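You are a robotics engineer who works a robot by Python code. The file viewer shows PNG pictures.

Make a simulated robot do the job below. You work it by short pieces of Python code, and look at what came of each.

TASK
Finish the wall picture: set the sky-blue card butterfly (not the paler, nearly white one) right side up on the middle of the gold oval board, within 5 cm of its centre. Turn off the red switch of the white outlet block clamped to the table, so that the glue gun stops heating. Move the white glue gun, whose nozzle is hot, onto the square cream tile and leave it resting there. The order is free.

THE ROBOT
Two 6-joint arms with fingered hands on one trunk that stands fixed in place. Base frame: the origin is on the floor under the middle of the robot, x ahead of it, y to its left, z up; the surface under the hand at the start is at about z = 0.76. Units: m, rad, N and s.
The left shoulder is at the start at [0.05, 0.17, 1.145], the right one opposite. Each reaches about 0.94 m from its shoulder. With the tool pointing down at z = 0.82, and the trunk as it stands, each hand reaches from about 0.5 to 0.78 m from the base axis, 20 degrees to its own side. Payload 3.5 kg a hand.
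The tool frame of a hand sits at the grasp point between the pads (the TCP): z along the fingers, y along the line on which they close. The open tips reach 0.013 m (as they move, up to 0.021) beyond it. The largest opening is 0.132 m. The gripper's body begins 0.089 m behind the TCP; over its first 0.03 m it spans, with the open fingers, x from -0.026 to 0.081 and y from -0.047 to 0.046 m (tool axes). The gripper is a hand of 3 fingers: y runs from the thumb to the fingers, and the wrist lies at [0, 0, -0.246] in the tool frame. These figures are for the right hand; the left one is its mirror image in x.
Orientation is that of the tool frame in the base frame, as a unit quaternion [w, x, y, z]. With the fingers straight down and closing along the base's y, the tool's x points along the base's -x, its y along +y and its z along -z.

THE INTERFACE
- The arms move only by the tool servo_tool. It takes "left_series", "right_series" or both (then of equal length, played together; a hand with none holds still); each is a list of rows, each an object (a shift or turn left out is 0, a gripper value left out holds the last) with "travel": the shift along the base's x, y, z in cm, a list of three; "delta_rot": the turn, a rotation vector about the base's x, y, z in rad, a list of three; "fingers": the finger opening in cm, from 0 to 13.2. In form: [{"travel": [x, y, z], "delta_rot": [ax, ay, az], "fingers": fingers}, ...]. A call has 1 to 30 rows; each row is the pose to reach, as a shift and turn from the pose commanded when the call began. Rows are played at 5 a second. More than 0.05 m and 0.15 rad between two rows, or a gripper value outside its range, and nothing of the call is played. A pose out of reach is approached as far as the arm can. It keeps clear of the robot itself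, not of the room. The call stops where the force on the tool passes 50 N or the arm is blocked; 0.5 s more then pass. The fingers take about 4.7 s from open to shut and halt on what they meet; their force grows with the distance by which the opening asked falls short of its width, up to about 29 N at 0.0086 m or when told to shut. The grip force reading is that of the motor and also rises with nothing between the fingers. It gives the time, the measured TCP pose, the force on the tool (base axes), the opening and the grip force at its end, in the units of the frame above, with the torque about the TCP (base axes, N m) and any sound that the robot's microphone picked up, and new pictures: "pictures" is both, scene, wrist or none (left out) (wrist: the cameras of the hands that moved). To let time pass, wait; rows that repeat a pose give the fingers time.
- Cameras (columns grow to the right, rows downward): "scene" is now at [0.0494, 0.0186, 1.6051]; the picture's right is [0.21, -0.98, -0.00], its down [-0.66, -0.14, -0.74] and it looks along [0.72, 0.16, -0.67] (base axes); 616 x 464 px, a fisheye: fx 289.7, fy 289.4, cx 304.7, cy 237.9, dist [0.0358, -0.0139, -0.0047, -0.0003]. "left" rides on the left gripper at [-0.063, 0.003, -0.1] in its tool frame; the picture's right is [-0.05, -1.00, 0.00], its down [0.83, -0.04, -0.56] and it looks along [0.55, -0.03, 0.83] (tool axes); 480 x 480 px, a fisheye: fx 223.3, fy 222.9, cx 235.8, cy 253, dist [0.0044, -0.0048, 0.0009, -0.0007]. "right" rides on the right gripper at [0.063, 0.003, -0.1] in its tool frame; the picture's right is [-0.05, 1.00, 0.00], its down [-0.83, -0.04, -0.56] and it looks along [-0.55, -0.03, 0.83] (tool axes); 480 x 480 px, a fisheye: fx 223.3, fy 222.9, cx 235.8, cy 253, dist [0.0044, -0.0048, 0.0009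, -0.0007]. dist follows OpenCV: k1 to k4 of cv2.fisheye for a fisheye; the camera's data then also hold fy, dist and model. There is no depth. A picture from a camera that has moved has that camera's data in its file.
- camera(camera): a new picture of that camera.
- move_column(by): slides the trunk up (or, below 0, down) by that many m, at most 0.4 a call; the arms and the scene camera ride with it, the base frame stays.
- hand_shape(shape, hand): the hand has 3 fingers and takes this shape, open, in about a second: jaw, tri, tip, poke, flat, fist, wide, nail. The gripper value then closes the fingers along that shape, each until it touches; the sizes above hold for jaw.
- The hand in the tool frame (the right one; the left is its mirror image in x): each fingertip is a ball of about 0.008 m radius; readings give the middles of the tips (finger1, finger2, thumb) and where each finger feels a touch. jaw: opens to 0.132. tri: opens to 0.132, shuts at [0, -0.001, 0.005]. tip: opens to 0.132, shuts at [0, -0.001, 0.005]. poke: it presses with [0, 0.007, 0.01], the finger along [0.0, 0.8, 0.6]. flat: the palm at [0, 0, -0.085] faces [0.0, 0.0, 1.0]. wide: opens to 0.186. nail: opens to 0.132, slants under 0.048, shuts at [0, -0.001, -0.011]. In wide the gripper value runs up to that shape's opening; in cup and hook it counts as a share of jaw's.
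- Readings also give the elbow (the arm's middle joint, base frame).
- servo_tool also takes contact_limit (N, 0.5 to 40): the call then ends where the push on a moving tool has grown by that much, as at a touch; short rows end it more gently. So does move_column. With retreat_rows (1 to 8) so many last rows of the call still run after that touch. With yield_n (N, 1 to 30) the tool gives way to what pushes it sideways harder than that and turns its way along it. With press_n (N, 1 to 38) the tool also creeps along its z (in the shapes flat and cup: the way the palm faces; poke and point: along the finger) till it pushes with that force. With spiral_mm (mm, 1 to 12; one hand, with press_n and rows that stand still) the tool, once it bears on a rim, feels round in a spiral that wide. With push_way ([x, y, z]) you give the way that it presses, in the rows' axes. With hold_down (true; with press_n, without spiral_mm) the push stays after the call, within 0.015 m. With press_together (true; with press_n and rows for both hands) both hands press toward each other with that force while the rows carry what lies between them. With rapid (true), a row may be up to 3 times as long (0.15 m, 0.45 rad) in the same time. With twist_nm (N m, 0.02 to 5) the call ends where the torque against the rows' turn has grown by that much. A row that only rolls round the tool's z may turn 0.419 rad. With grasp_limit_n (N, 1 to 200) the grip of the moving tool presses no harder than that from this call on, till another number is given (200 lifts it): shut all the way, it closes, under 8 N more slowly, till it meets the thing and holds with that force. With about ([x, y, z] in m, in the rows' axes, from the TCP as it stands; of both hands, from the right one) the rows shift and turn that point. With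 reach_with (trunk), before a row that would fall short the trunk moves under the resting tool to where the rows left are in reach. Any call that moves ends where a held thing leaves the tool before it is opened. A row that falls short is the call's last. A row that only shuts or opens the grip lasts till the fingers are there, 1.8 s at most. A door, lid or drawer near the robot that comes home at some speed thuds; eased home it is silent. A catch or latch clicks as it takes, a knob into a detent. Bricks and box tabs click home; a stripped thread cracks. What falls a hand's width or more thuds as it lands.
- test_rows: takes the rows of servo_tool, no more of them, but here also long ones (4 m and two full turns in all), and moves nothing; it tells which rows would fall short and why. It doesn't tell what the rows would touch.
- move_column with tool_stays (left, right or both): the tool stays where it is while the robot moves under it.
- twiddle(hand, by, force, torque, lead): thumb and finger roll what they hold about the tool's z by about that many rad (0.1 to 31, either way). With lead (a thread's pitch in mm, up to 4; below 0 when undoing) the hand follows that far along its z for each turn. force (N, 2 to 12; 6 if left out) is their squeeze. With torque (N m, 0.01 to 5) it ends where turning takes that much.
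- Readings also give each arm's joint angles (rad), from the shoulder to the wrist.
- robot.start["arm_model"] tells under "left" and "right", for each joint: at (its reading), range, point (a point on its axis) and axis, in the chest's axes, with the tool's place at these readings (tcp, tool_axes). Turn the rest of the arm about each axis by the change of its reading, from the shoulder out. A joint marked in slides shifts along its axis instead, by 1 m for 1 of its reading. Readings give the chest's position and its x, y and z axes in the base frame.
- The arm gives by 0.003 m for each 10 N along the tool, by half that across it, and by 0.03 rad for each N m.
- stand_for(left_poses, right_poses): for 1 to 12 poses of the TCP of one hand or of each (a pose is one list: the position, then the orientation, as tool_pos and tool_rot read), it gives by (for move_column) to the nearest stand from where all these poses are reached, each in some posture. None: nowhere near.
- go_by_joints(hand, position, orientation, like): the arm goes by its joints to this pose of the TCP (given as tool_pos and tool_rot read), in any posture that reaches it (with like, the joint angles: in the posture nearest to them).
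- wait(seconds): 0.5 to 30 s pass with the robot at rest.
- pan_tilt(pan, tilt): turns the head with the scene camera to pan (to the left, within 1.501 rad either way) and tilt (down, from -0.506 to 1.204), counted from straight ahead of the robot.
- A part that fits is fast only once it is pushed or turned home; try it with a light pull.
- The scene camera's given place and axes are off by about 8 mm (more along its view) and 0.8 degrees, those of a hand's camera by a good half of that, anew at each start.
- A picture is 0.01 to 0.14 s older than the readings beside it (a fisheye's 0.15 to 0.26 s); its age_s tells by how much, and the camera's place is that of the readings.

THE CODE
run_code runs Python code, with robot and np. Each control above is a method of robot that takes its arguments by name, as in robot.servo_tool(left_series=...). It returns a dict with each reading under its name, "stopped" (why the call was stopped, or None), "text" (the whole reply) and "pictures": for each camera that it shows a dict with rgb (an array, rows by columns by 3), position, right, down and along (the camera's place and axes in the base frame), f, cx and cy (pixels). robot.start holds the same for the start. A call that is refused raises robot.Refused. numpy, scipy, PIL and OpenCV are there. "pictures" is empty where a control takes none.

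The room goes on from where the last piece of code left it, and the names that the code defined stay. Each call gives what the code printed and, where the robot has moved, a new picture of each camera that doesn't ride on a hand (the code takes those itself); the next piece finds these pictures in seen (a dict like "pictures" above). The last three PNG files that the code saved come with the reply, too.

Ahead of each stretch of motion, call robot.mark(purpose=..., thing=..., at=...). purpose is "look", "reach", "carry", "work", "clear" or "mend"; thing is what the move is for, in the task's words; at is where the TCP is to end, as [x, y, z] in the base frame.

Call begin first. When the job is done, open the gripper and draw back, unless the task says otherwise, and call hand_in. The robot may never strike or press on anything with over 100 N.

Request:
begin()

```text
The code runs in /workdir/runs/start0.
time: 0.0
left_tool_pos: [0.5683, 0.1397, 1.075]
left_tool_rot: [0.0, 0.001, 1.0, 0.0]
left_contact_force: [-0.1, -0.2, -0.3]
left_ft_torque: [0.0, 0.03, -0.02]
left_grip_width: 0.1318
left_gripper_force: 0.0
left_shape: jaw
left_fingertips: [[-0.0126, 0.074, 0.0046], [0.012, 0.0741, 0.0051], [-0.0006, -0.075, 0.0039]]
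left_joint angles: [-0.058, 1.899, 0.0, 0.129, 0.0, -1.899, 1.628]
left_elbow: [0.4721, 0.1462, 1.2895]
right_tool_pos: [0.538, -0.3755, 1.0312]
right_tool_rot: [0.0, 0.001, 1.0, 0.0]
right_contact_force: [0.3, -0.4, 0.7]
right_ft_torque: [-0.02, 0.04, 0.01]
right_grip_width: 0.1319
right_gripper_force: 0.0
right_shape: jaw
right_fingertips: [[0.0118, 0.0741, 0.0054], [-0.0121, 0.0738, 0.0047], [0.0001, -0.075, 0.0037]]
right_joint angles: [0.398, 1.819, 0.0, 0.126, 0.0, -1.819, -1.97]
right_elbow: [0.45, -0.3394, 1.255]
trunk travel left (down, up): [-0.63, 0.08]
chest position: [0.0003, -0.0007, 1.1439]
chest axes: [[1.0, 0.0004, -0.0001], [-0.0004, 1.0, 0.0003], [0.0001, -0.0003, 1.0]]
head pan, tilt: [0.211, 0.738]
at 0 s; pictures: scene
```

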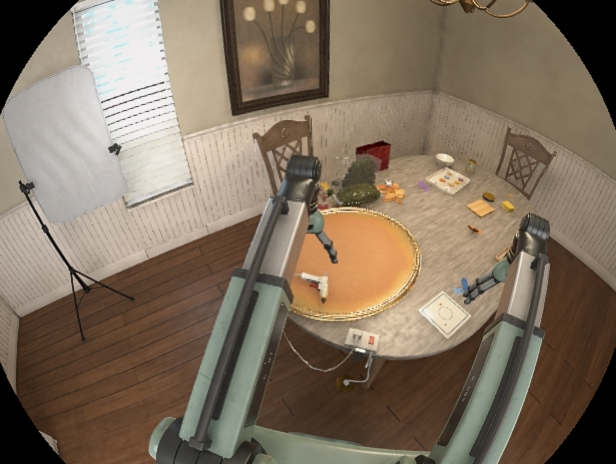

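```python
from PIL import Image
import cv2, json
print(robot.start.keys())
print(robot.start['arm_model'])
P={}
for c in ['scene','left','right']:
    r=robot.camera(camera=c)
    p=r['pictures'][c]; P[c]=p
    print(c,{k:v for k,v in p.items() if k!='rgb'})
    Image.fromarray(p['rgb']).resize((p['rgb'].shape[1]*2,p['rgb'].shape[0]*2),Image.LANCZOS).save(f'{c}0.png')
```

```text
dict_keys(['stopped', 'text', 'time', 'left_tool_pos', 'left_tool_rot', 'left_contact_force', 'left_ft_torque', 'left_grip_width', 'left_gripper_force', 'left_shape', 'left_fingertips', 'left_joint angles', 'left_elbow', 'right_tool_pos', 'right_tool_rot', 'right_contact_force', 'right_ft_torque', 'right_grip_width', 'right_gripper_force', 'right_shape', 'right_fingertips', 'right_joint angles', 'right_elbow', 'trunk travel left (down, up)', 'chest position', 'chest axes', 'head pan, tilt', 'pictures', 'arm_model'])
{'left': {'at': [-0.0576, 1.89962, 0.00017, 0.12828, -0.00017, -1.89962, 1.62857], 'range': [[-1.8675, 1.8675], [0.66323, 2.40855], [0.0, 0.0], [0.0, 0.27925], [-2.86234, 2.86234], [-2.00713, 2.00713], [-3.00197, 3.00197]], 'point': [[0.0499, 0.1703, -0.1293], [0.0498, 0.1703, 0.0007], [0.3333, 0.154, 0.0976], [0.4734, 0.1459, 0.1455], [0.4734, 0.1459, 0.1455], [0.5679, 0.1405, 0.1779], [0.5679, 0.1405, 0.1129]], 'axis': [[-0.0001, 0.0003, 1.0], [-0.0576, -0.9983, 0.0003], [0.0, 0.0, 0.0], [0.9448, -0.0544, 0.3231], [-0.9448, 0.0544, -0.3231], [-0.0575, -0.9983, 0.0], [-0.0002, 0.0001, 1.0]], 'slides': [False, False, False, True, False, False, False], 'tcp': [0.568, 0.1404, -0.0685], 'tool_axes': [[-1.0, -0.0003, -0.0002], [-0.0003, 1.0, -0.0001], [0.0002, -0.0001, -1.0]]}, 'right': {'at': [0.39863, 1.81863, 0.0, 0.12601, 0.0, -1.81863, -1.96995], 'range': [[-1.8675, 1.8675], [0.66323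, 2.40855], [0.0, 0.0], [0.0, 0.27925], [-2.86234, 2.86234], [-2.00713, 2.00713], [-3.00197, 3.00197]], 'point': [[0.0499, -0.1697, -0.1292], [0.0498, -0.1697, 0.0008], [0.3179, -0.2826, 0.0744], [0.4483, -0.3376, 0.1103], [0.4483, -0.3376, 0.1103], [0.5377, -0.3752, 0.1348], [0.5377, -0.3752, 0.0698]], 'axis': [[0.0001, -0.0003, -1.0], [-0.3882, -0.9216, 0.0002], [0.0, 0.0, 0.0], [0.8934, -0.3763, 0.2455], [0.8934, -0.3763, 0.2455], [-0.3882, -0.9216, 0.0002], [0.0002, -0.0003, -1.0]], 'slides': [False, False, False, True, False, False, False], 'tcp': [0.5377, -0.3753, -0.1115], 'tool_axes': [[-1.0, -0.0004, -0.0002], [-0.0004, 1.0, -0.0003], [0.0002, -0.0003, -1.0]]}}
scene {'position': array([0.0494, 0.0186, 1.6051]), 'right': array([ 2.095e-01, -9.778e-01, -3.000e-04]), 'down': array([-0.658 , -0.1407, -0.7397]), 'along': array([ 0.7233,  0.1551, -0.6729]), 'f': 289.7, 'cx': 304.7, 'cy': 237.9, 'fy': 289.4, 'dist': array([ 0.0358, -0.0139, -0.0047, -0.0003]), 'model': 'fisheye', 'age_s': 0.239}
left {'position': array([0.6304, 0.1446, 1.1753]), 'right': array([ 5.270e-02, -9.986e-01,  8.000e-04]), 'down': array([-0.83  , -0.0433,  0.5562]), 'along': array([-0.5553, -0.03  , -0.831 ]), 'f': 223.3, 'cx': 235.8, 'cy': 253.0, 'fy': 222.9, 'dist': array([ 0.0044, -0.0048,  0.0009, -0.0007]), 'model': 'fisheye', 'age_s': 0.178}
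right {'position': array([ 0.4756, -0.3742,  1.1321]), 'right': array([5.060e-02, 9.987e-01, 9.000e-04]), 'down': array([ 0.831 , -0.0426,  0.5546]), 'along': array([ 0.554 , -0.0273, -0.8321]), 'f': 223.3, 'cx': 235.8, 'cy': 253.0, 'fy': 222.9, 'dist': array([ 0.0044, -0.0048,  0.0009, -0.0007]), 'model': 'fisheye', 'age_s': 0.217}
at 0 s; pictures: scene0.png, left0.png, right0.png
```

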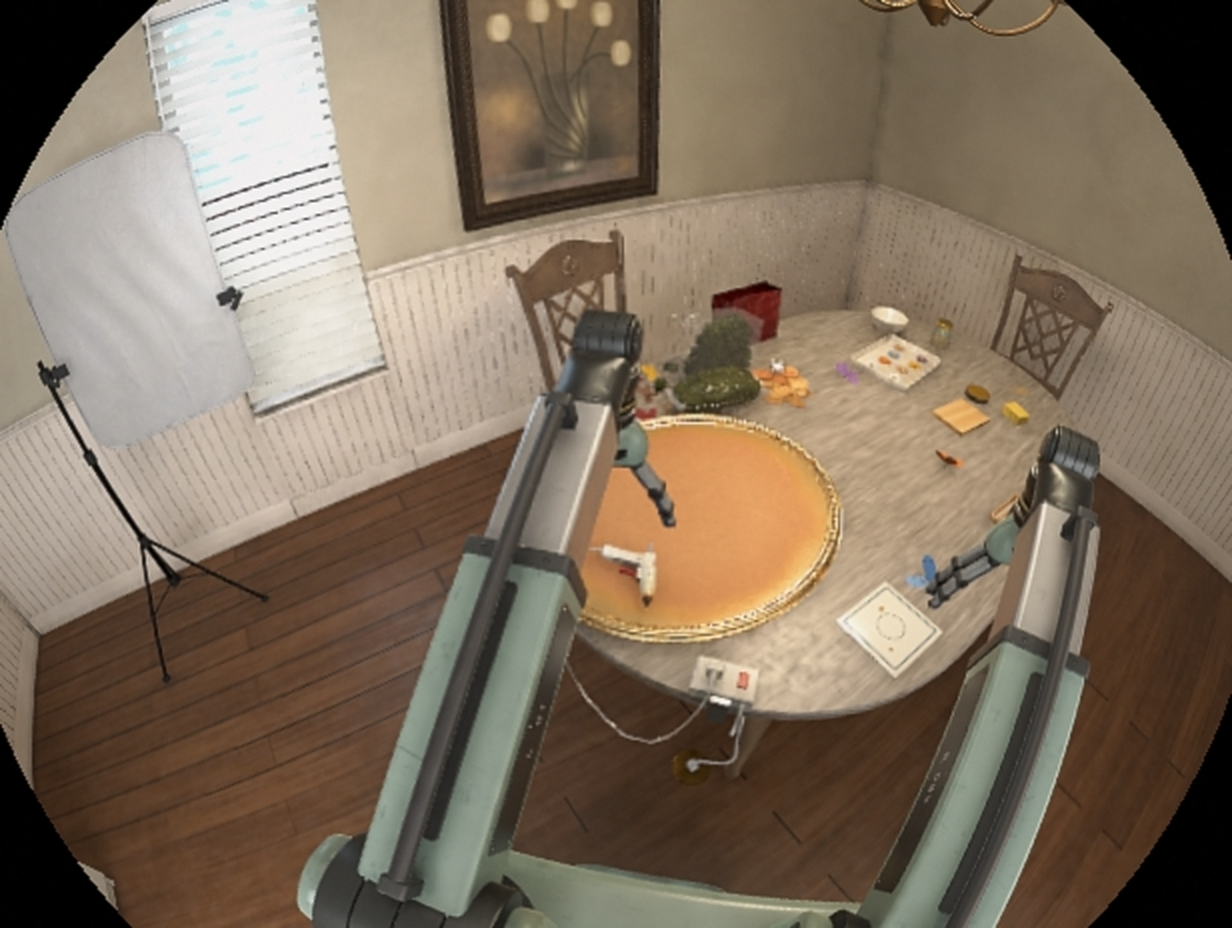

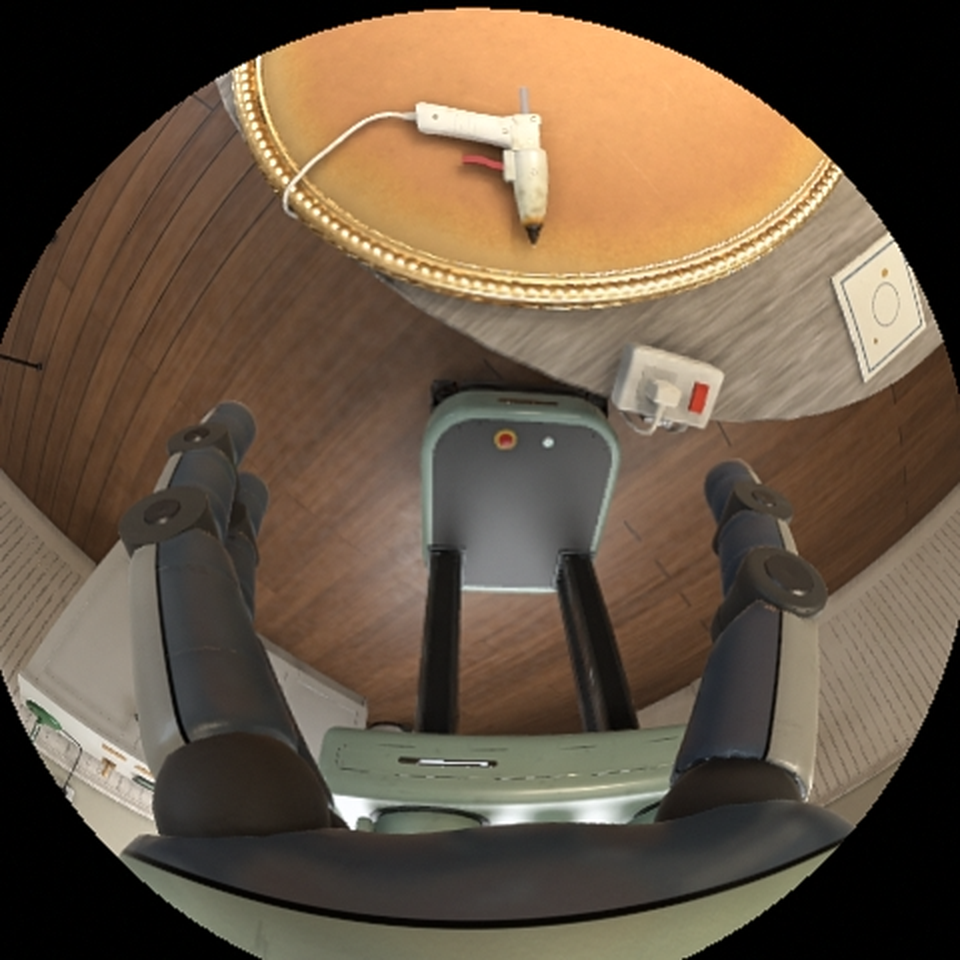

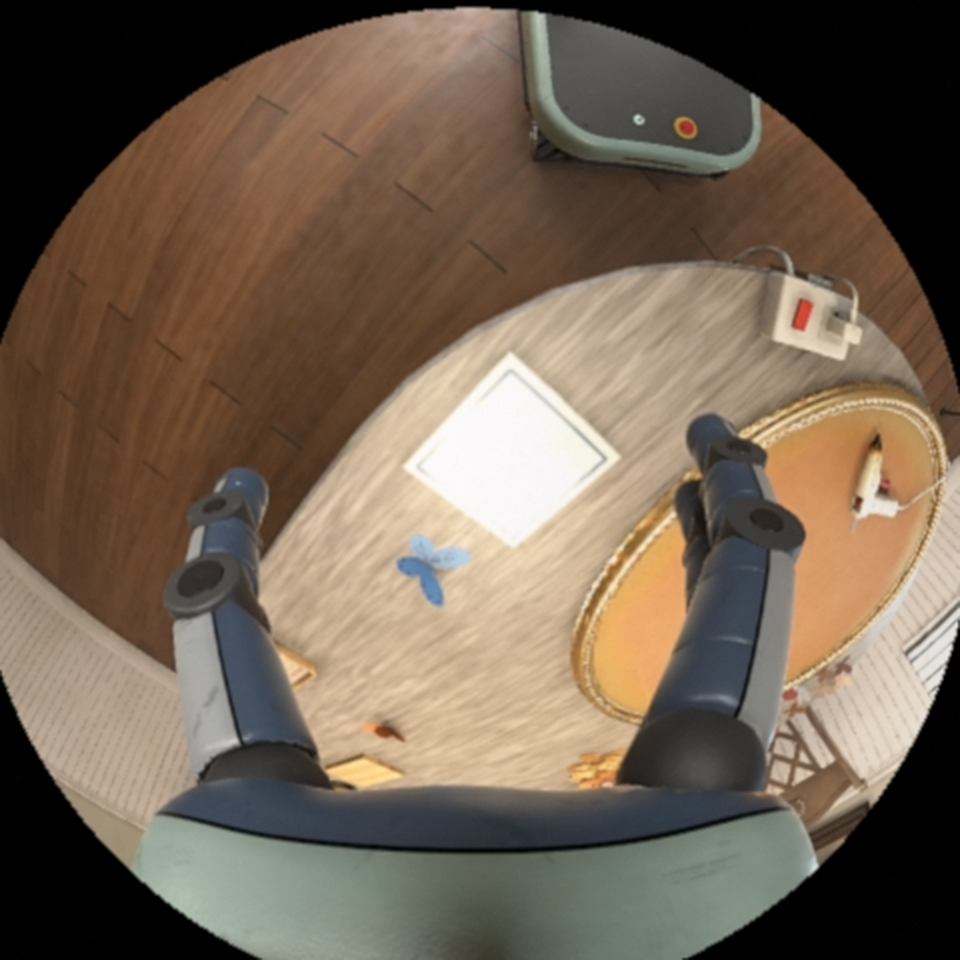

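```python
from scipy.spatial.transform import Rotation as Rot
def Rm(p): return np.array([p['right'],p['down'],p['along']])
def proj(p,X):
    X=np.asarray(X,float); sh=X.shape[:-1]
    c=(X.reshape(-1,3)-p['position'])@Rm(p).T
    r=np.hypot(c[:,0],c[:,1]); th=np.arctan2(r,c[:,2]); k=p['dist']
    td=th*(1+k[0]*th**2+k[1]*th**4+k[2]*th**6+k[3]*th**8)
    s=td/np.maximum(r,1e-9)
    return np.stack([p['f']*c[:,0]*s+p['cx'],p['fy']*c[:,1]*s+p['cy']],-1).reshape(sh+(2,))
def ray(p,uv):
    x=(uv[0]-p['cx'])/p['f']; y=(uv[1]-p['cy'])/p['fy']; td=np.hypot(x,y); th=td;k=p['dist']
    for i in range(30): th=td/(1+k[0]*th**2+k[1]*th**4+k[2]*th**6+k[3]*th**8)
    d=np.array([x/td*np.sin(th),y/td*np.sin(th),np.cos(th)])
    d=d@Rm(p); return d/np.linalg.norm(d)
def onz(p,uv,z):
    d=ray(p,uv); return p['position']+d*(z-p['position'][2])/d[2]
def tri(obs):
    A=np.zeros((3,3));b=np.zeros(3)
    for p,uv in obs:
        d=ray(p,uv);M=np.eye(3)-np.outer(d,d);A+=M;b+=M@p['position']
    X=np.linalg.solve(A,b)
    return X,[np.round(proj(p,X)-np.array(uv),1) for p,uv in obs]
def ortho(p,x0,x1,y0,y1,z,res=0.001,grid=0.05):
    xs=np.arange(x1,x0,-res);ys=np.arange(y1,y0,-res)
    X,Y=np.meshgrid(xs,ys,indexing='ij')
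    uv=proj(p,np.stack([X,Y,np.full_like(X,z)],-1)).astype(np.float32)
    im=cv2.remap(p['rgb'],uv[...,0],uv[...,1],cv2.INTER_CUBIC)
    if grid:
        ov=im.copy()
        for x in np.arange(np.ceil(x0/grid)*grid,x1,grid):
            r=int(round((x1-x)/res));cv2.line(ov,(0,r),(im.shape[1],r),(0,255,255),1);cv2.putText(im,f'{x:.2f}',(0,r-2),0,0.4,(0,0,255),1);cv2.putText(ov,f'{x:.2f}',(0,r-2),0,0.4,(0,0,255),1)
        for y in np.arange(np.ceil(y0/grid)*grid,y1,grid):
            c=int(round((y1-y)/res));cv2.line(ov,(c,0),(c,im.shape[0]),(0,255,255),1);cv2.putText(im,f'{y:.2f}',(c+2,12),0,0.4,(0,0,255),1);cv2.putText(ov,f'{y:.2f}',(c+2,12),0,0.4,(0,0,255),1)
        im=cv2.addWeighted(im,0.7,ov,0.3,0)
    return im
def crop(p,u0,u1,v0,v1,s=10,g=10):
    im=cv2.resize(p['rgb'][v0:v1,u0:u1],None,fx=s,fy=s,interpolation=cv2.INTER_CUBIC)
    for u in range((u0//g+1)*g,u1,g):
        c=int((u-u0+0.5)*s);cv2.line(im,(c,0),(c,8),(0,0,255),1);cv2.putText(im,str(u),(c-10,20),0,0.4,(0,0,255),1)
        for v in range((v0//g+1)*g,v1,g):
            cv2.circle(im,(c,int((v-v0+0.5)*s)),1,(0,255,0),-1)
    for v in range((v0//g+1)*g,v1,g):
        r=int((v-v0+0.5)*s);cv2.line(im,(0,r),(8,r),(0,0,255),1);cv2.putText(im,str(v),(10,r+4),0,0.4,(0,0,255),1)
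    return im
def save(im,n): Image.fromarray(im).save(n)
def avgpic(c,n=4):
    ps=[robot.camera(camera=c)['pictures'][c] for i in range(n)]
    p=dict(ps[-1]);p['rgb']=np.mean([q['rgb'] for q in ps],0).round().astype(np.uint8);return p
for c in P: P[c]=avgpic(c)
P0=dict(P)
for c in P: save(ortho(P[c],0.25,1.25,-0.75,0.5,0.76,0.001,0.1),f'o_{c}.png')
```

```text
at 0 s; pictures: o_scene.png, o_left.png, o_right.png
```

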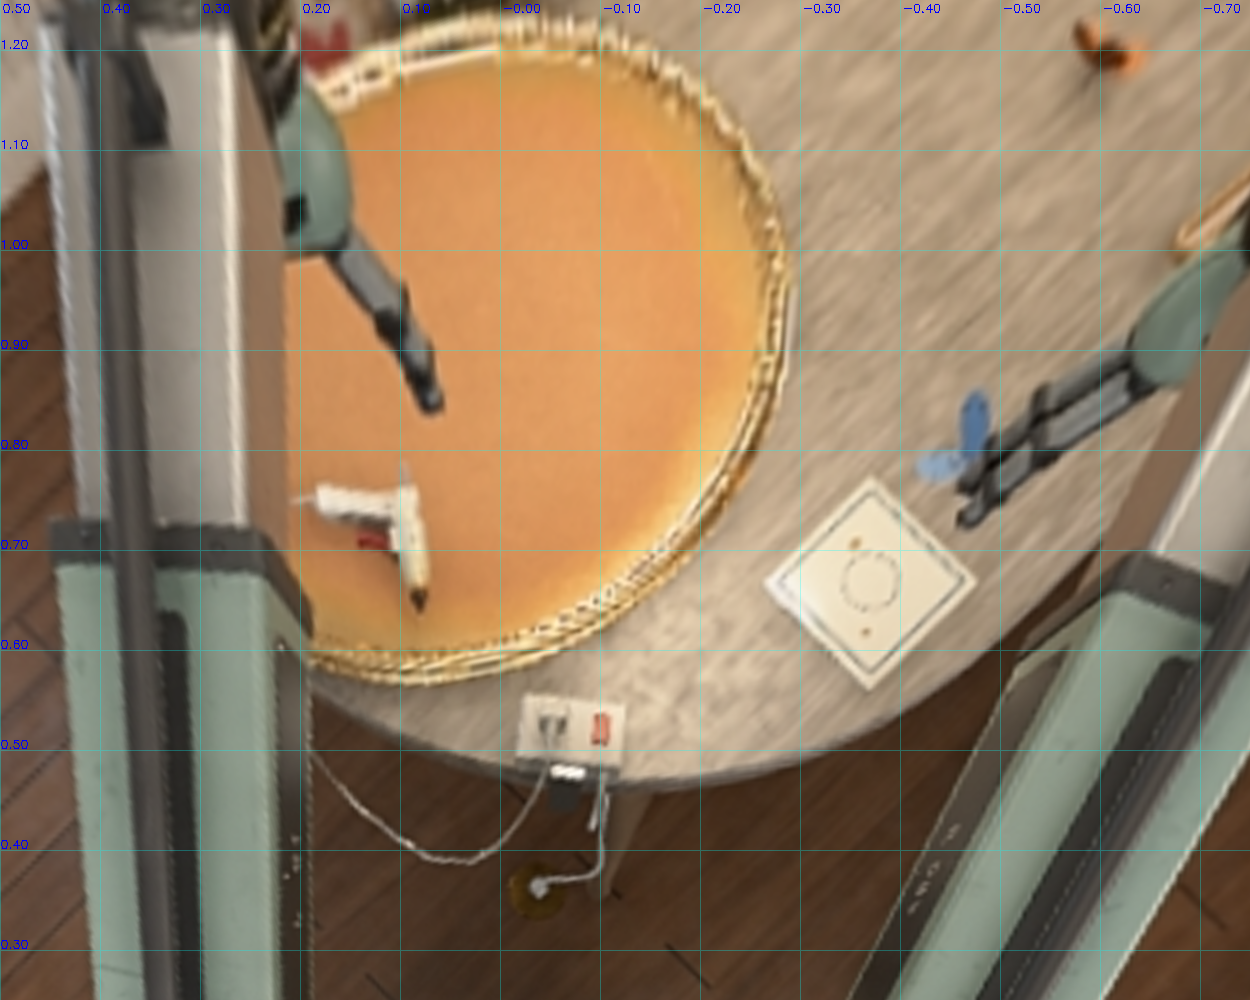

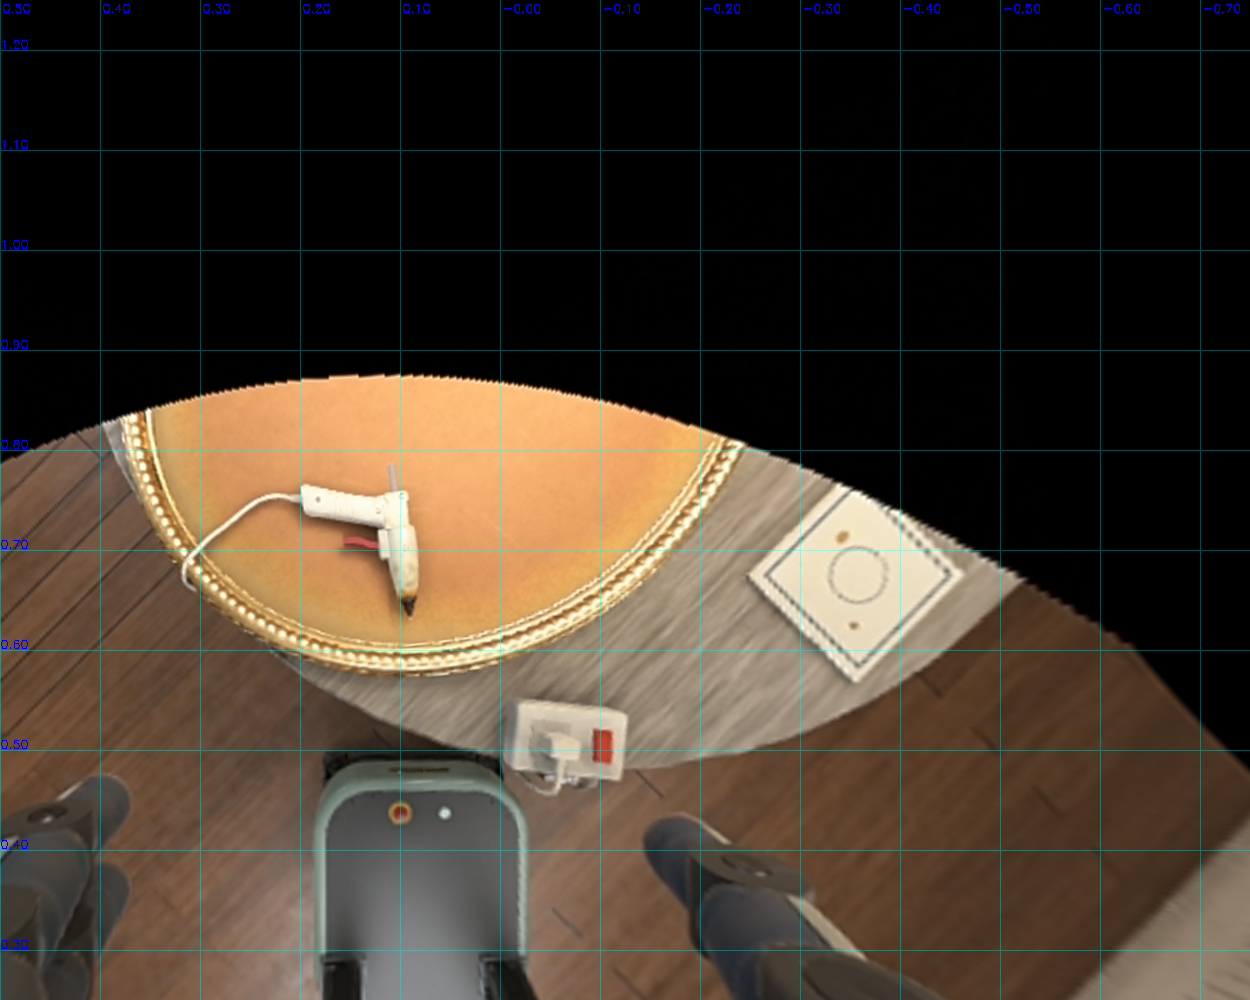

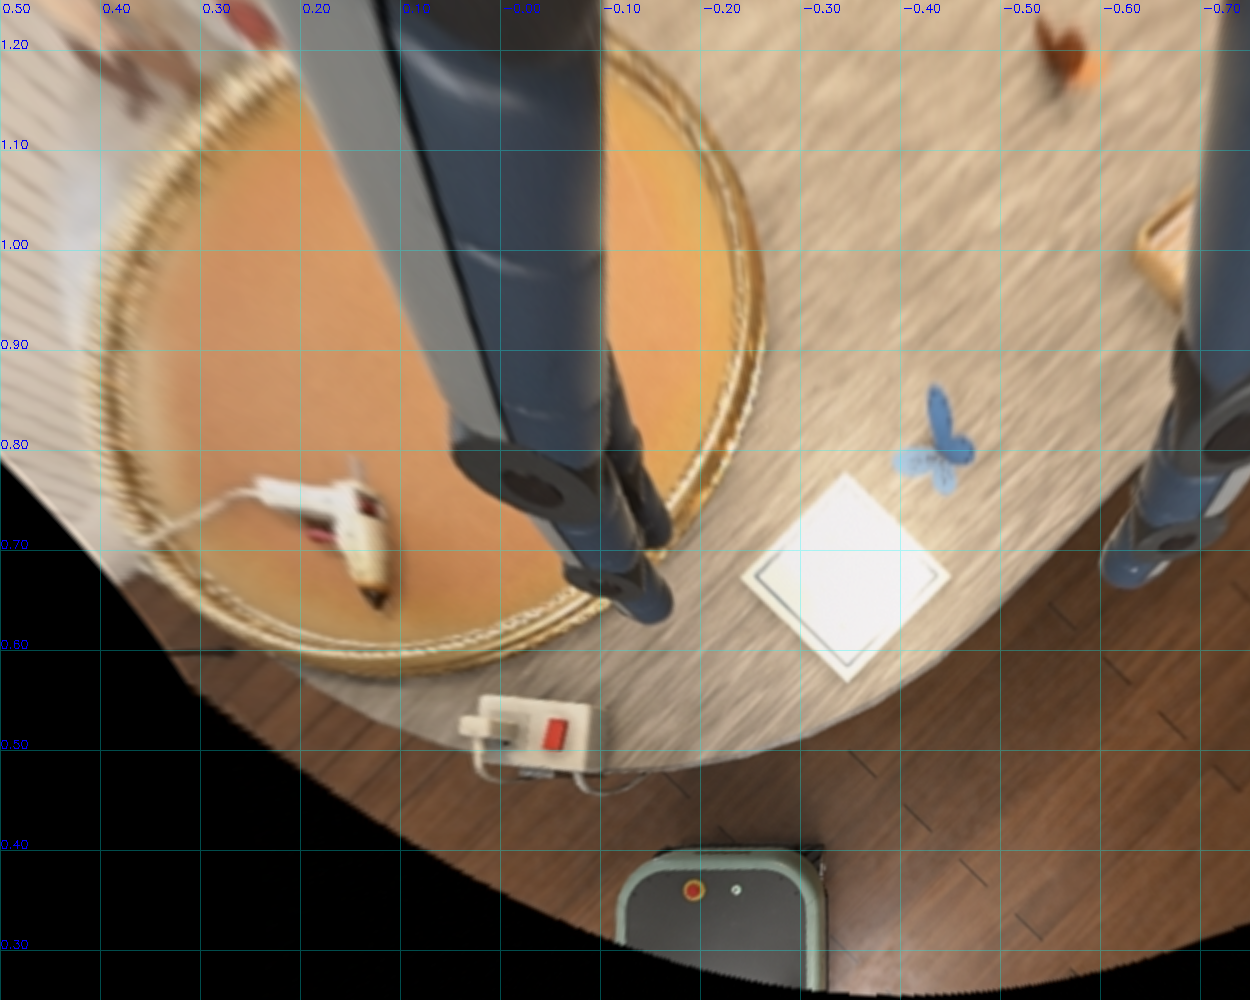

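```python
save(crop(P['scene'],300,540,130,330,5,20),'a.png')
save(np.hstack([crop(P['right'],190,245,258,313,12),crop(P['right'],375,440,128,183,12)]),'b.png')
save(np.hstack([crop(P['left'],195,290,35,130,8),crop(P['left'],295,375,150,245,8)]),'c.png')
```

```text
at 0 s; pictures: a.png, b.png, c.png
```

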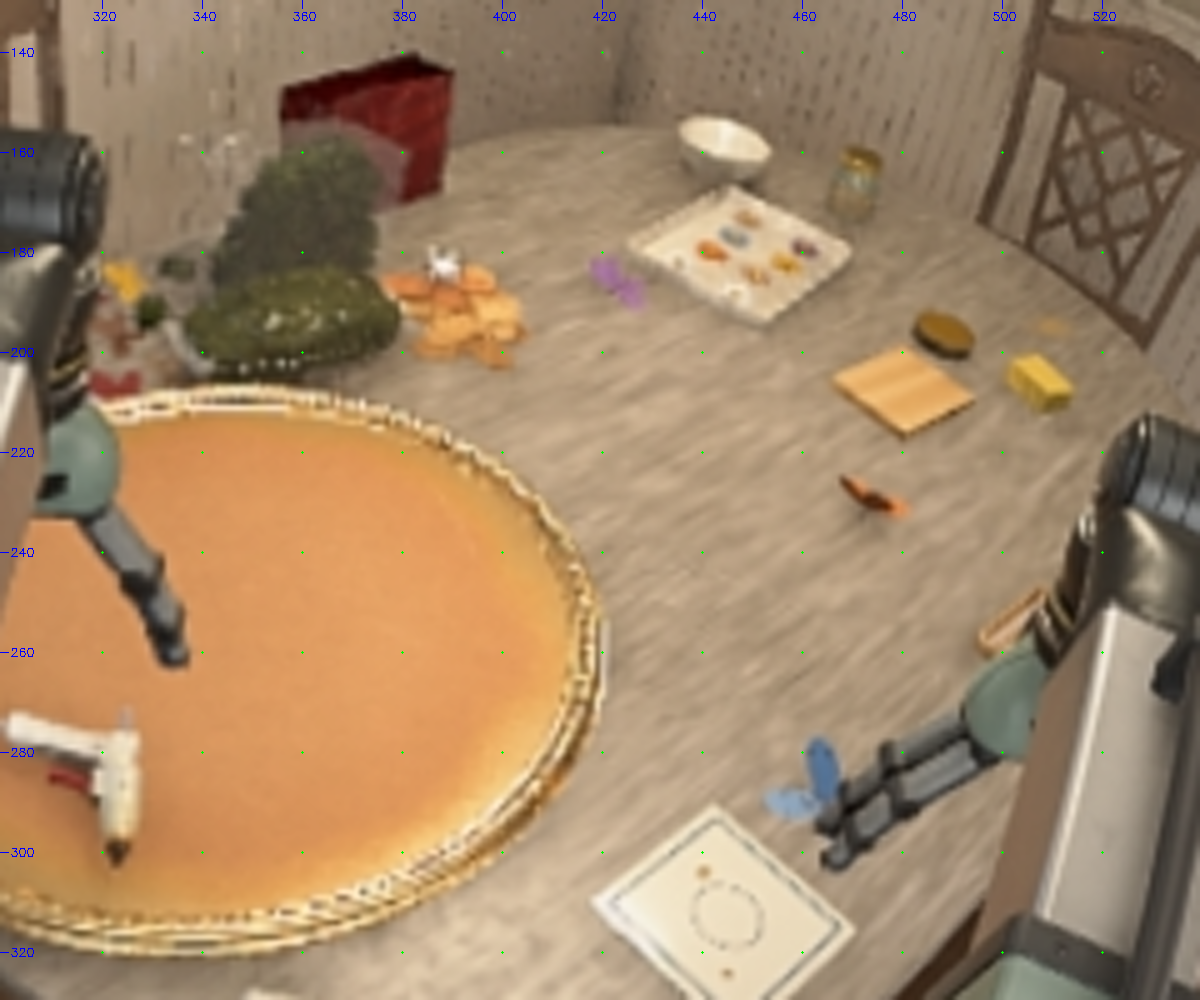

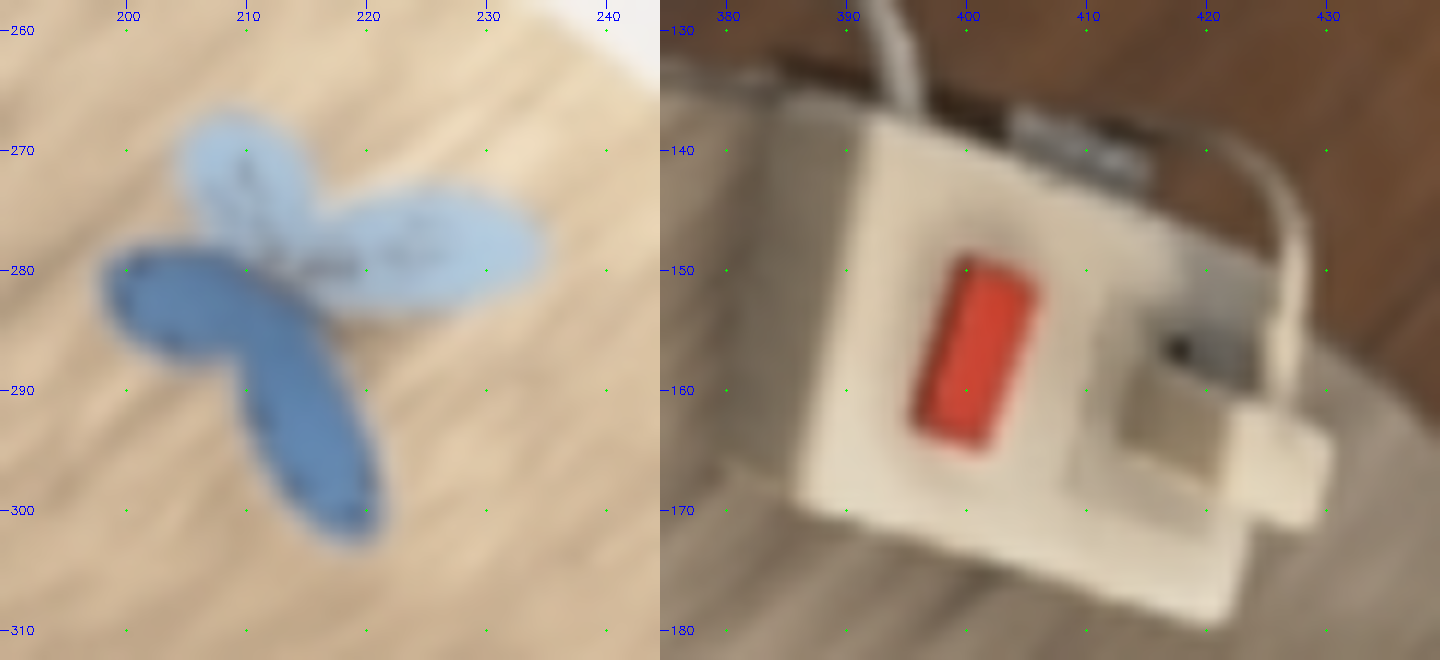

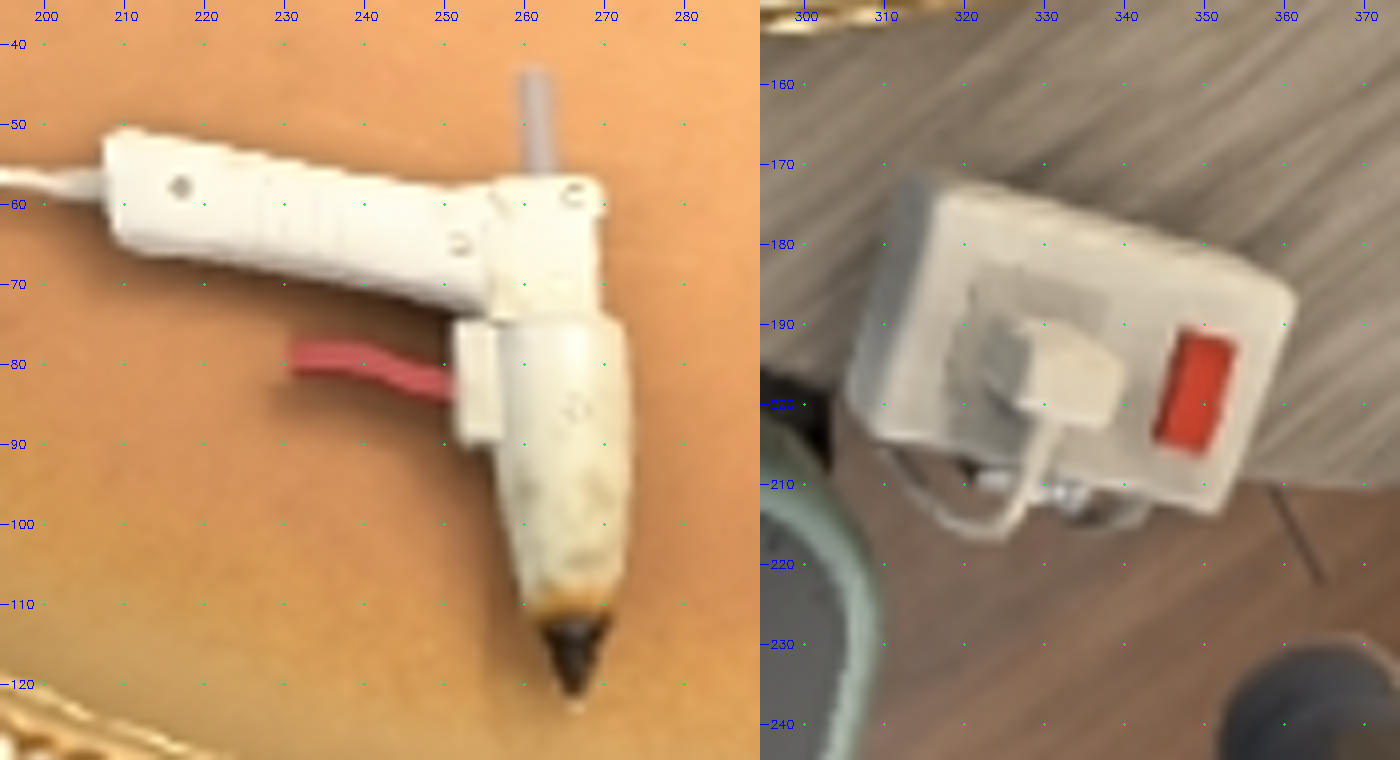

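```python
save(np.hstack([crop(P['scene'],412,480,272,342,10),crop(P['scene'],338,388,315,385,10)]),'a.png')
save(np.hstack([crop(P['right'],195,315,170,280,7),crop(P['left'],408,472,100,210,7)]),'b.png')
save(np.hstack([crop(P['right'],415,475,205,275,11),crop(P['scene'],285,345,255,325,11)]),'c.png')
```

```text
at 0 s; pictures: a.png, b.png, c.png
```

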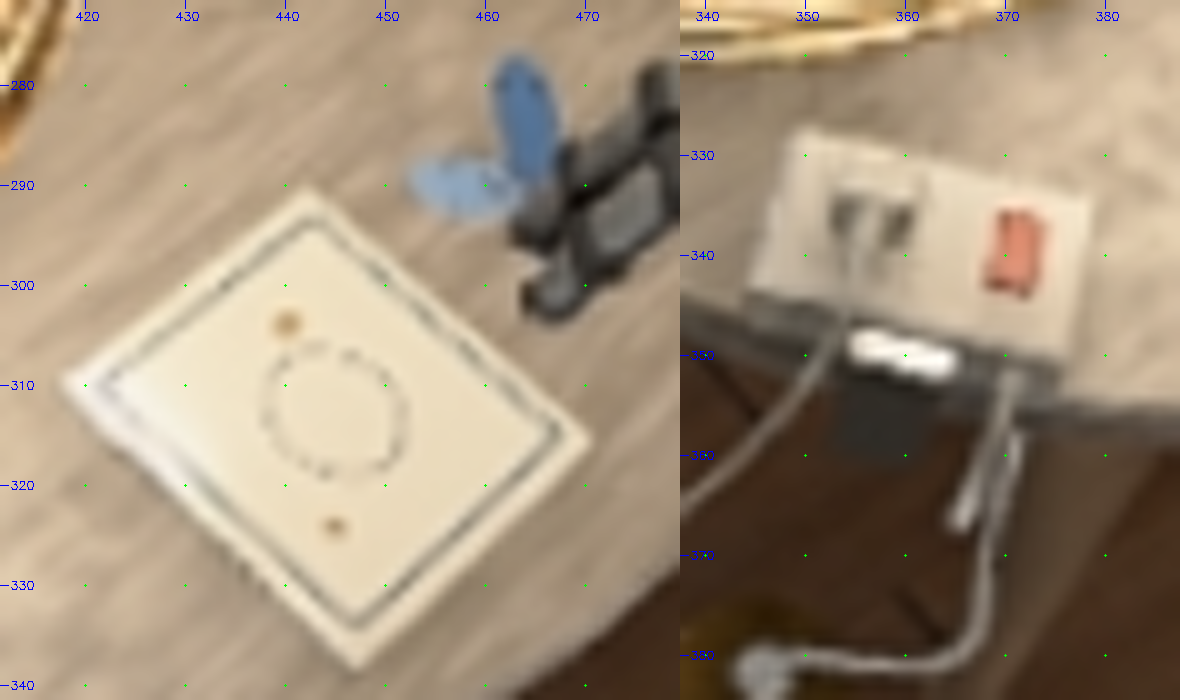

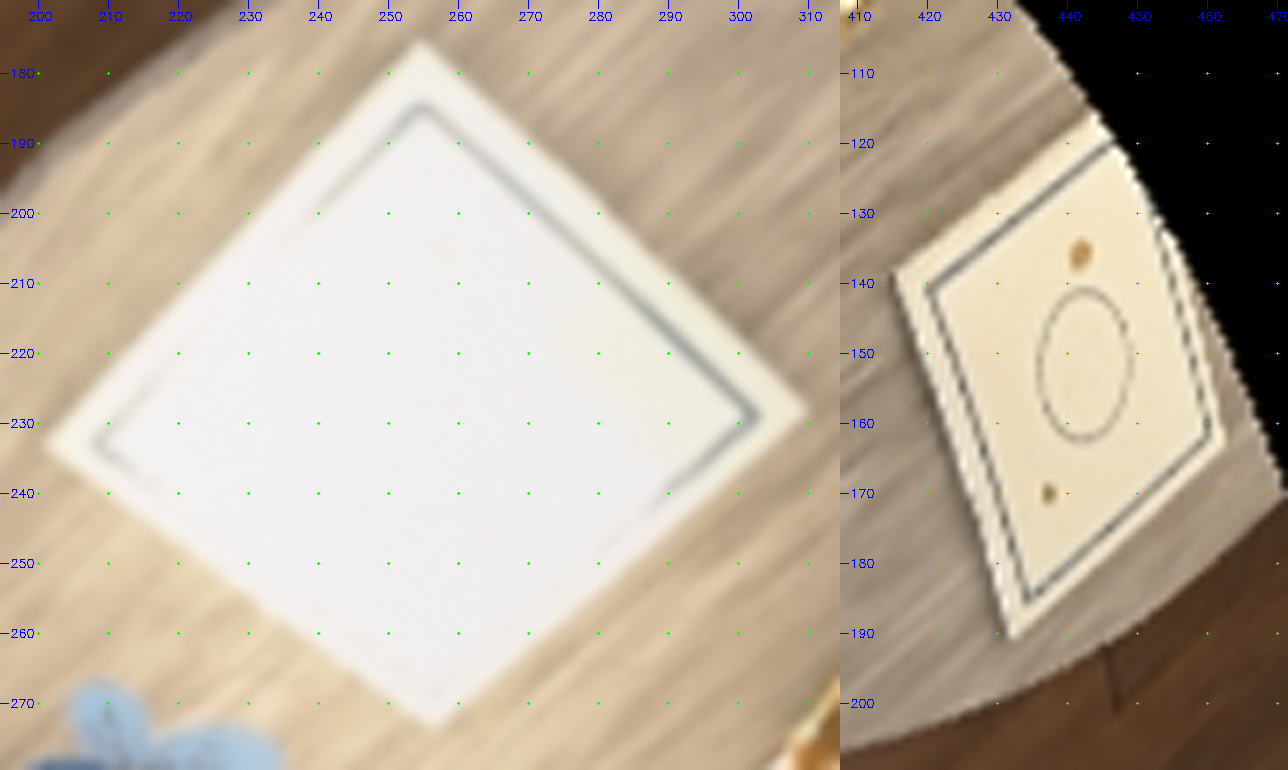

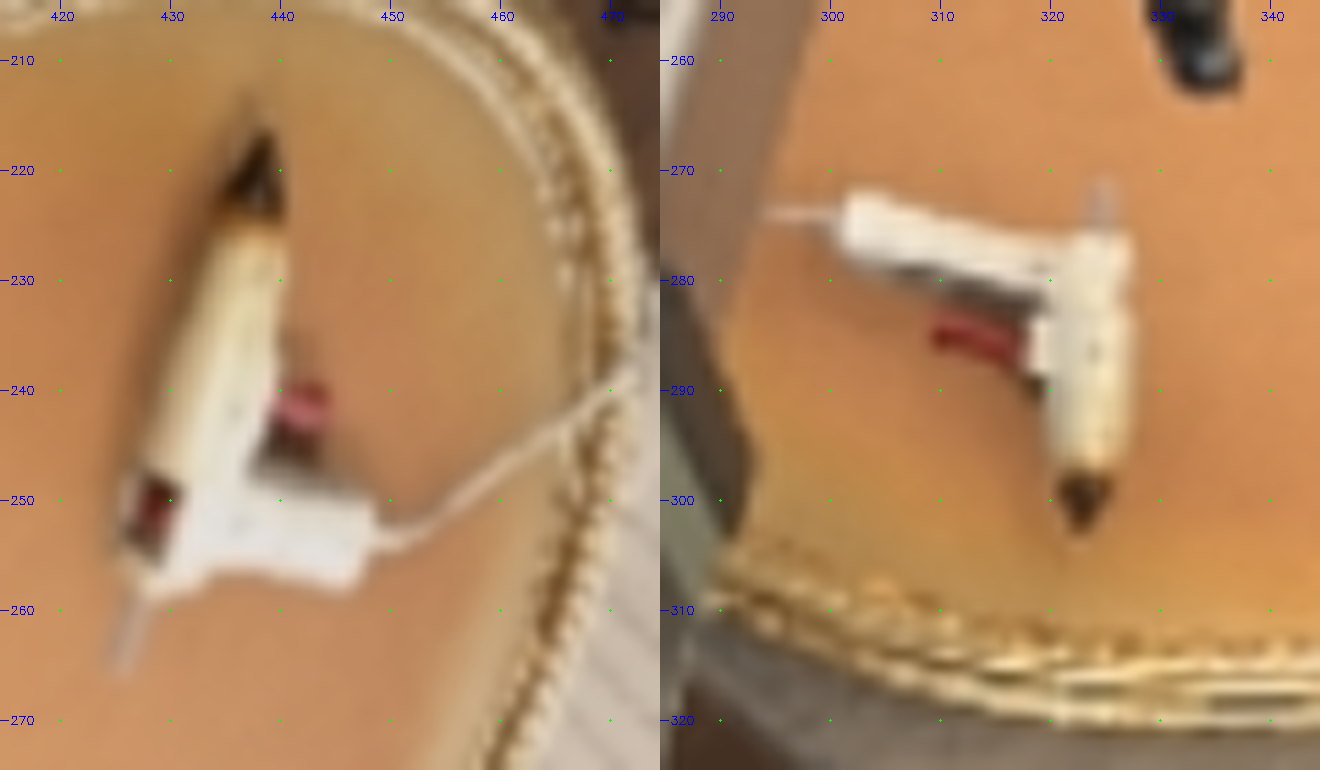

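```python
from scipy.optimize import least_squares
def Rq(q): return Rot.from_quat([q[1],q[2],q[3],q[0]])
def qR(R): q=R.as_quat(); return [float(q[3]),float(q[0]),float(q[1]),float(q[2])]
for c in P0: P0[c]['cam']=c
S,L,R_=P0['scene'],P0['left'],P0['right']
feat={
't_l':[(S,(422,310)),(R_,(302.5,229)),(L,(420.4,141))],
't_n':[(S,(447,334.3)),(R_,(254.8,184.7)),(L,(434.6,185.3))],
't_r':[(S,(467.3,314.8)),(R_,(208.3,233)),(L,(460.2,161.8))],
't_fo':[(S,(442.3,290.2)),(R_,(256.5,274))],
't_s1':[(S,(440.3,303.8)),(L,(441.9,136))],
't_s2':[(S,(444.9,324.2)),(L,(437.4,170.1))],
'sw':[(S,(370.9,339.6)),(R_,(401,157)),(L,(349,198.7))],
'noz':[(S,(322.7,303.3)),(R_,(438.6,216.3)),(L,(266.1,121.3))],
'stick':[(S,(324.8,270.8)),(R_,(425.4,266.5)),(L,(261.2,43))],
'trig':[(S,(309.3,285)),(R_,(444.3,241.5)),(L,(231,79.2))],
'b_fr':[(S,(379,334)),(R_,(385.7,169.5)),(L,(361.5,186.5))],
'b_fl':[(S,(349,327.3)),(R_,(421.8,180)),(L,(317.5,173.5))],
'estop':[(L,(252.6,219.4)),(R_,(342.4,63.6))],
'led':[(L,(273.5,220.8)),(R_,(319.2,59.5))],
'screw':[(S,(324,286.3)),(R_,(435.9,242)),(L,(266.3,85.8))],
}
st=robot.start
def tips(r,h): return np.array(r[h+'_tool_pos'])+Rq(r[h+'_tool_rot']).apply(r[h+'_fingertips'])
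known=[(S,(334.2,260.2),tips(st,'left')[2]),(S,(466.8,300.7),tips(st,'right')[0])]
for c in ['left','right']: print(c,proj(P0[c],tips(st,c))*2, proj(S,tips(st,c)))
CAL={c:np.zeros(6) for c in P0}
def cor(p,cal=None):
    d=(cal or CAL)[p['cam']];M=Rm(p);q=dict(p)
    q['position']=p['position']+d[:3]@M
    M2=Rot.from_rotvec(d[3:]).as_matrix()@M
    q['right'],q['down'],q['along']=M2;return q
def BA():
    global CAL,X
    names=list(feat);x0=np.concatenate([np.zeros(18)]+[tri(feat[n])[0] for n in names])
    def f(x):
        cal={c:x[6*i:6*i+6] for i,c in enumerate(['scene','left','right'])};res=[]
        for c in cal:
            s=1 if c=='scene' else .6
            res+=list(cal[c]/(s*np.array([.005,.005,.008,.009,.009,.009])))
        zs=[]
        for i,n in enumerate(names):
            Xn=x[18+3*i:21+3*i]
            if n.startswith('t_'): zs.append(Xn[2])
            for p,uv in feat[n]: res+=list((proj(cor(p,cal),Xn)-uv)/.5)
        res+=list((np.array(zs)-np.mean(zs))/.0005)
        for p,uv,Xn in known: res+=list((proj(cor(p,cal),Xn)-uv)/(1 if p['cam']=='scene' else 1.5))
        return np.array(res)
    o=least_squares(f,x0,x_scale=.01,loss='soft_l1');x=o.x
    CAL={c:x[6*i:6*i+6] for i,c in enumerate(['scene','left','right'])}
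    X={n:x[18+3*i:21+3*i] for i,n in enumerate(names)}
    print('cost',o.cost)
    for c in CAL: print(c,CAL[c].round(4))
    for n in names: print(n,X[n].round(4),[list(np.round(proj(cor(p),X[n])-uv,1)) for p,uv in feat[n]])
np.set_printoptions(suppress=True,legacy='1.25') if np.__version__>='2' else np.set_printoptions(suppress=True)
BA()
save(np.vstack([np.hstack([crop(L,80,145,190,265,7),crop(L,340,405,215,290,7)]),np.hstack([crop(R_,85,150,220,295,7),crop(R_,325,390,195,270,7)])]),'a.png')
```

```text
left [[220.09030317 434.62240705]
 [237.48096415 505.22994041]
 [719.80006106 495.21956025]] [[275.17436997 244.69483051]
 [272.50731555 251.13693705]
 [329.55587682 256.08149689]]
right [[729.36188429 437.96522577]
 [712.43127986 507.19755812]
 [232.69403426 495.84747863]] [[461.28614665 298.39008337]
 [460.26847746 291.21236439]
 [506.965088   299.80148879]]
cost 7.852579280572232
scene [ 0.0008 -0.0034  0.0046 -0.0063  0.0154 -0.0062]
left [-0.0027  0.0001  0.0017 -0.0024  0.0018  0.0005]
right [-0.0006  0.0013 -0.0022 -0.0004  0.0042 -0.001 ]
t_l [ 0.674  -0.2579  0.7631] [[-0.4, 0.1], [-0.1, 0.1], [0.0, 0.2]]
t_n [ 0.584  -0.3489  0.7631] [[0.1, -0.2], [-0.0, -0.0], [-0.1, 0.0]]
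t_r [ 0.6741 -0.4386  0.7631] [[-0.1, 0.2], [-0.0, 0.0], [0.1, -0.0]]
t_fo [ 0.779  -0.3475  0.7631] [[-0.1, 0.0], [-0.1, 0.0]]
t_s1 [ 0.7118 -0.3329  0.7631] [[-0.1, 0.1], [0.1, -0.0]]
t_s2 [ 0.6242 -0.3437  0.7631] [[-0.0, -0.0], [0.0, 0.0]]
sw [ 0.5131 -0.08    0.7898] [[0.3, 0.2], [0.1, 0.1], [-0.1, 0.0]]
noz [0.634  0.0969 0.7774] [[-0.1, -0.1], [-0.2, 0.1], [-0.0, 0.2]]
stick [0.7776 0.1144 0.7836] [[-0.0, 0.1], [0.2, -0.3], [0.1, -0.3]]
trig [0.7045 0.1593 0.7796] [[-0.2, -0.5], [-0.4, 0.2], [-0.0, 0.4]]
b_fr [ 0.5418 -0.1066  0.7824] [[0.6, 0.3], [0.4, -0.2], [0.0, -0.5]]
b_fl [ 0.5518 -0.0054  0.784 ] [[0.2, -0.3], [-0.1, -0.0], [-0.1, 0.1]]
estop [0.2047 0.0497 0.2542] [[-0.0, 0.0], [-0.0, 0.0]]
led [ 0.2035 -0.0476  0.252 ] [[0.0, -0.1], [0.0, -0.1]]
screw [0.6956 0.1029 0.7932] [[0.1, 0.2], [0.1, -0.1], [-0.0, -0.1]]
at 0 s; pictures: a.png
```

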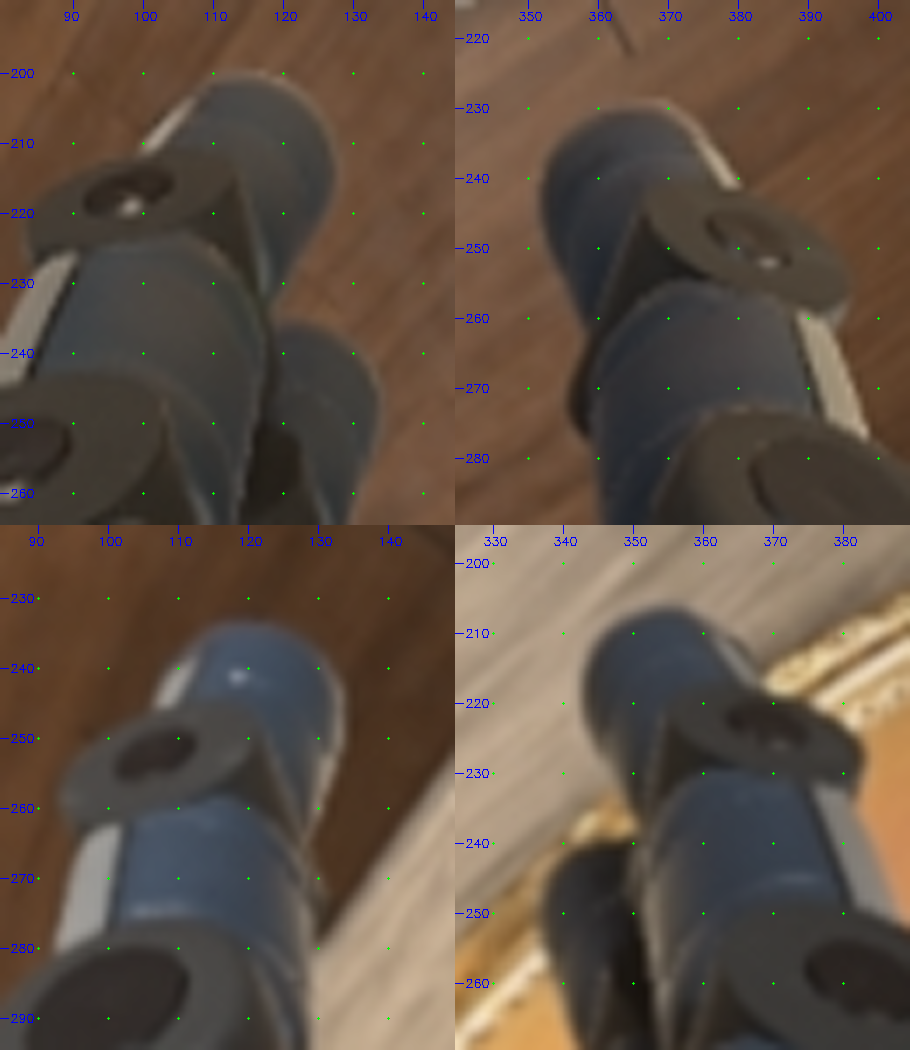

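```python
tl,tr=tips(st,'left'),tips(st,'right')
known+= [(L,(114.5,213.5),tl[0]),(L,(121.5,247.7),tl[1]),(L,(364.5,242.7),tl[2]),(R_,(356,219.5),tr[0]),(R_,(349.5,251.7),tr[1]),(R_,(120.3,246),tr[2])]
feat['bw_up']=[(S,(462.8,277)),(R_,(219.5,302.7))]
feat['bw_lo']=[(S,(452.2,289.3)),(R_,(235.2,278))]
BA()
Sc,Lc,Rc=cor(S),cor(L),cor(R_)
for c in P0: save(ortho(cor(P0[c]),0.4,1.3,-0.6,0.5,0.768,0.001,0.1),f'o_{c}.png')
```

```text
cost 10.57668411317071
scene [ 0.0005 -0.004   0.0043 -0.0065  0.0149 -0.0076]
left [-0.0027  0.0028  0.0009 -0.0009  0.0019 -0.0011]
right [ 0.0023  0.0011 -0.0072 -0.0001  0.0067 -0.0014]
t_l [ 0.6709 -0.2561  0.7677] [[-0.4, 0.0], [-0.1, 0.1], [0.0, 0.1]]
t_n [ 0.5811 -0.3467  0.7677] [[0.1, -0.2], [0.0, -0.0], [-0.1, 0.0]]
t_r [ 0.6709 -0.4364  0.7677] [[-0.0, 0.1], [0.0, -0.0], [0.1, -0.1]]
t_fo [ 0.7757 -0.3457  0.7677] [[-0.1, -0.1], [-0.1, -0.1]]
t_s1 [ 0.7083 -0.3309  0.7677] [[-0.1, 0.1], [0.1, -0.0]]
t_s2 [ 0.6211 -0.3416  0.7677] [[0.0, -0.1], [-0.0, 0.0]]
sw [ 0.5109 -0.0789  0.7946] [[0.2, 0.1], [-0.0, 0.2], [-0.1, 0.1]]
noz [0.6315 0.0968 0.7822] [[-0.1, -0.1], [-0.2, 0.2], [-0.0, 0.2]]
stick [0.7742 0.114  0.7884] [[-0.0, 0.2], [0.2, -0.3], [0.1, -0.3]]
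trig [0.7016 0.1588 0.7844] [[-0.2, -0.5], [-0.4, 0.2], [-0.0, 0.4]]
b_fr [ 0.5393 -0.1054  0.7873] [[0.5, 0.2], [0.3, -0.2], [0.0, -0.4]]
b_fl [ 0.5495 -0.0047  0.7887] [[0.1, -0.3], [-0.2, 0.0], [-0.2, 0.2]]
estop [0.2036 0.0499 0.2611] [[0.0, -0.0], [0.0, -0.0]]
led [ 0.2022 -0.047   0.259 ] [[0.0, -0.1], [0.0, -0.1]]
screw [0.6927 0.1028 0.798 ] [[0.1, 0.2], [0.1, -0.0], [-0.0, -0.1]]
bw_up [ 0.8261 -0.4283  0.8008] [[-0.0, 0.1], [-0.0, 0.0]]
bw_lo [ 0.7905 -0.3921  0.761 ] [[-0.0, 0.2], [0.0, 0.1]]
at 0 s; pictures: o_scene.png, o_left.png, o_right.png
```

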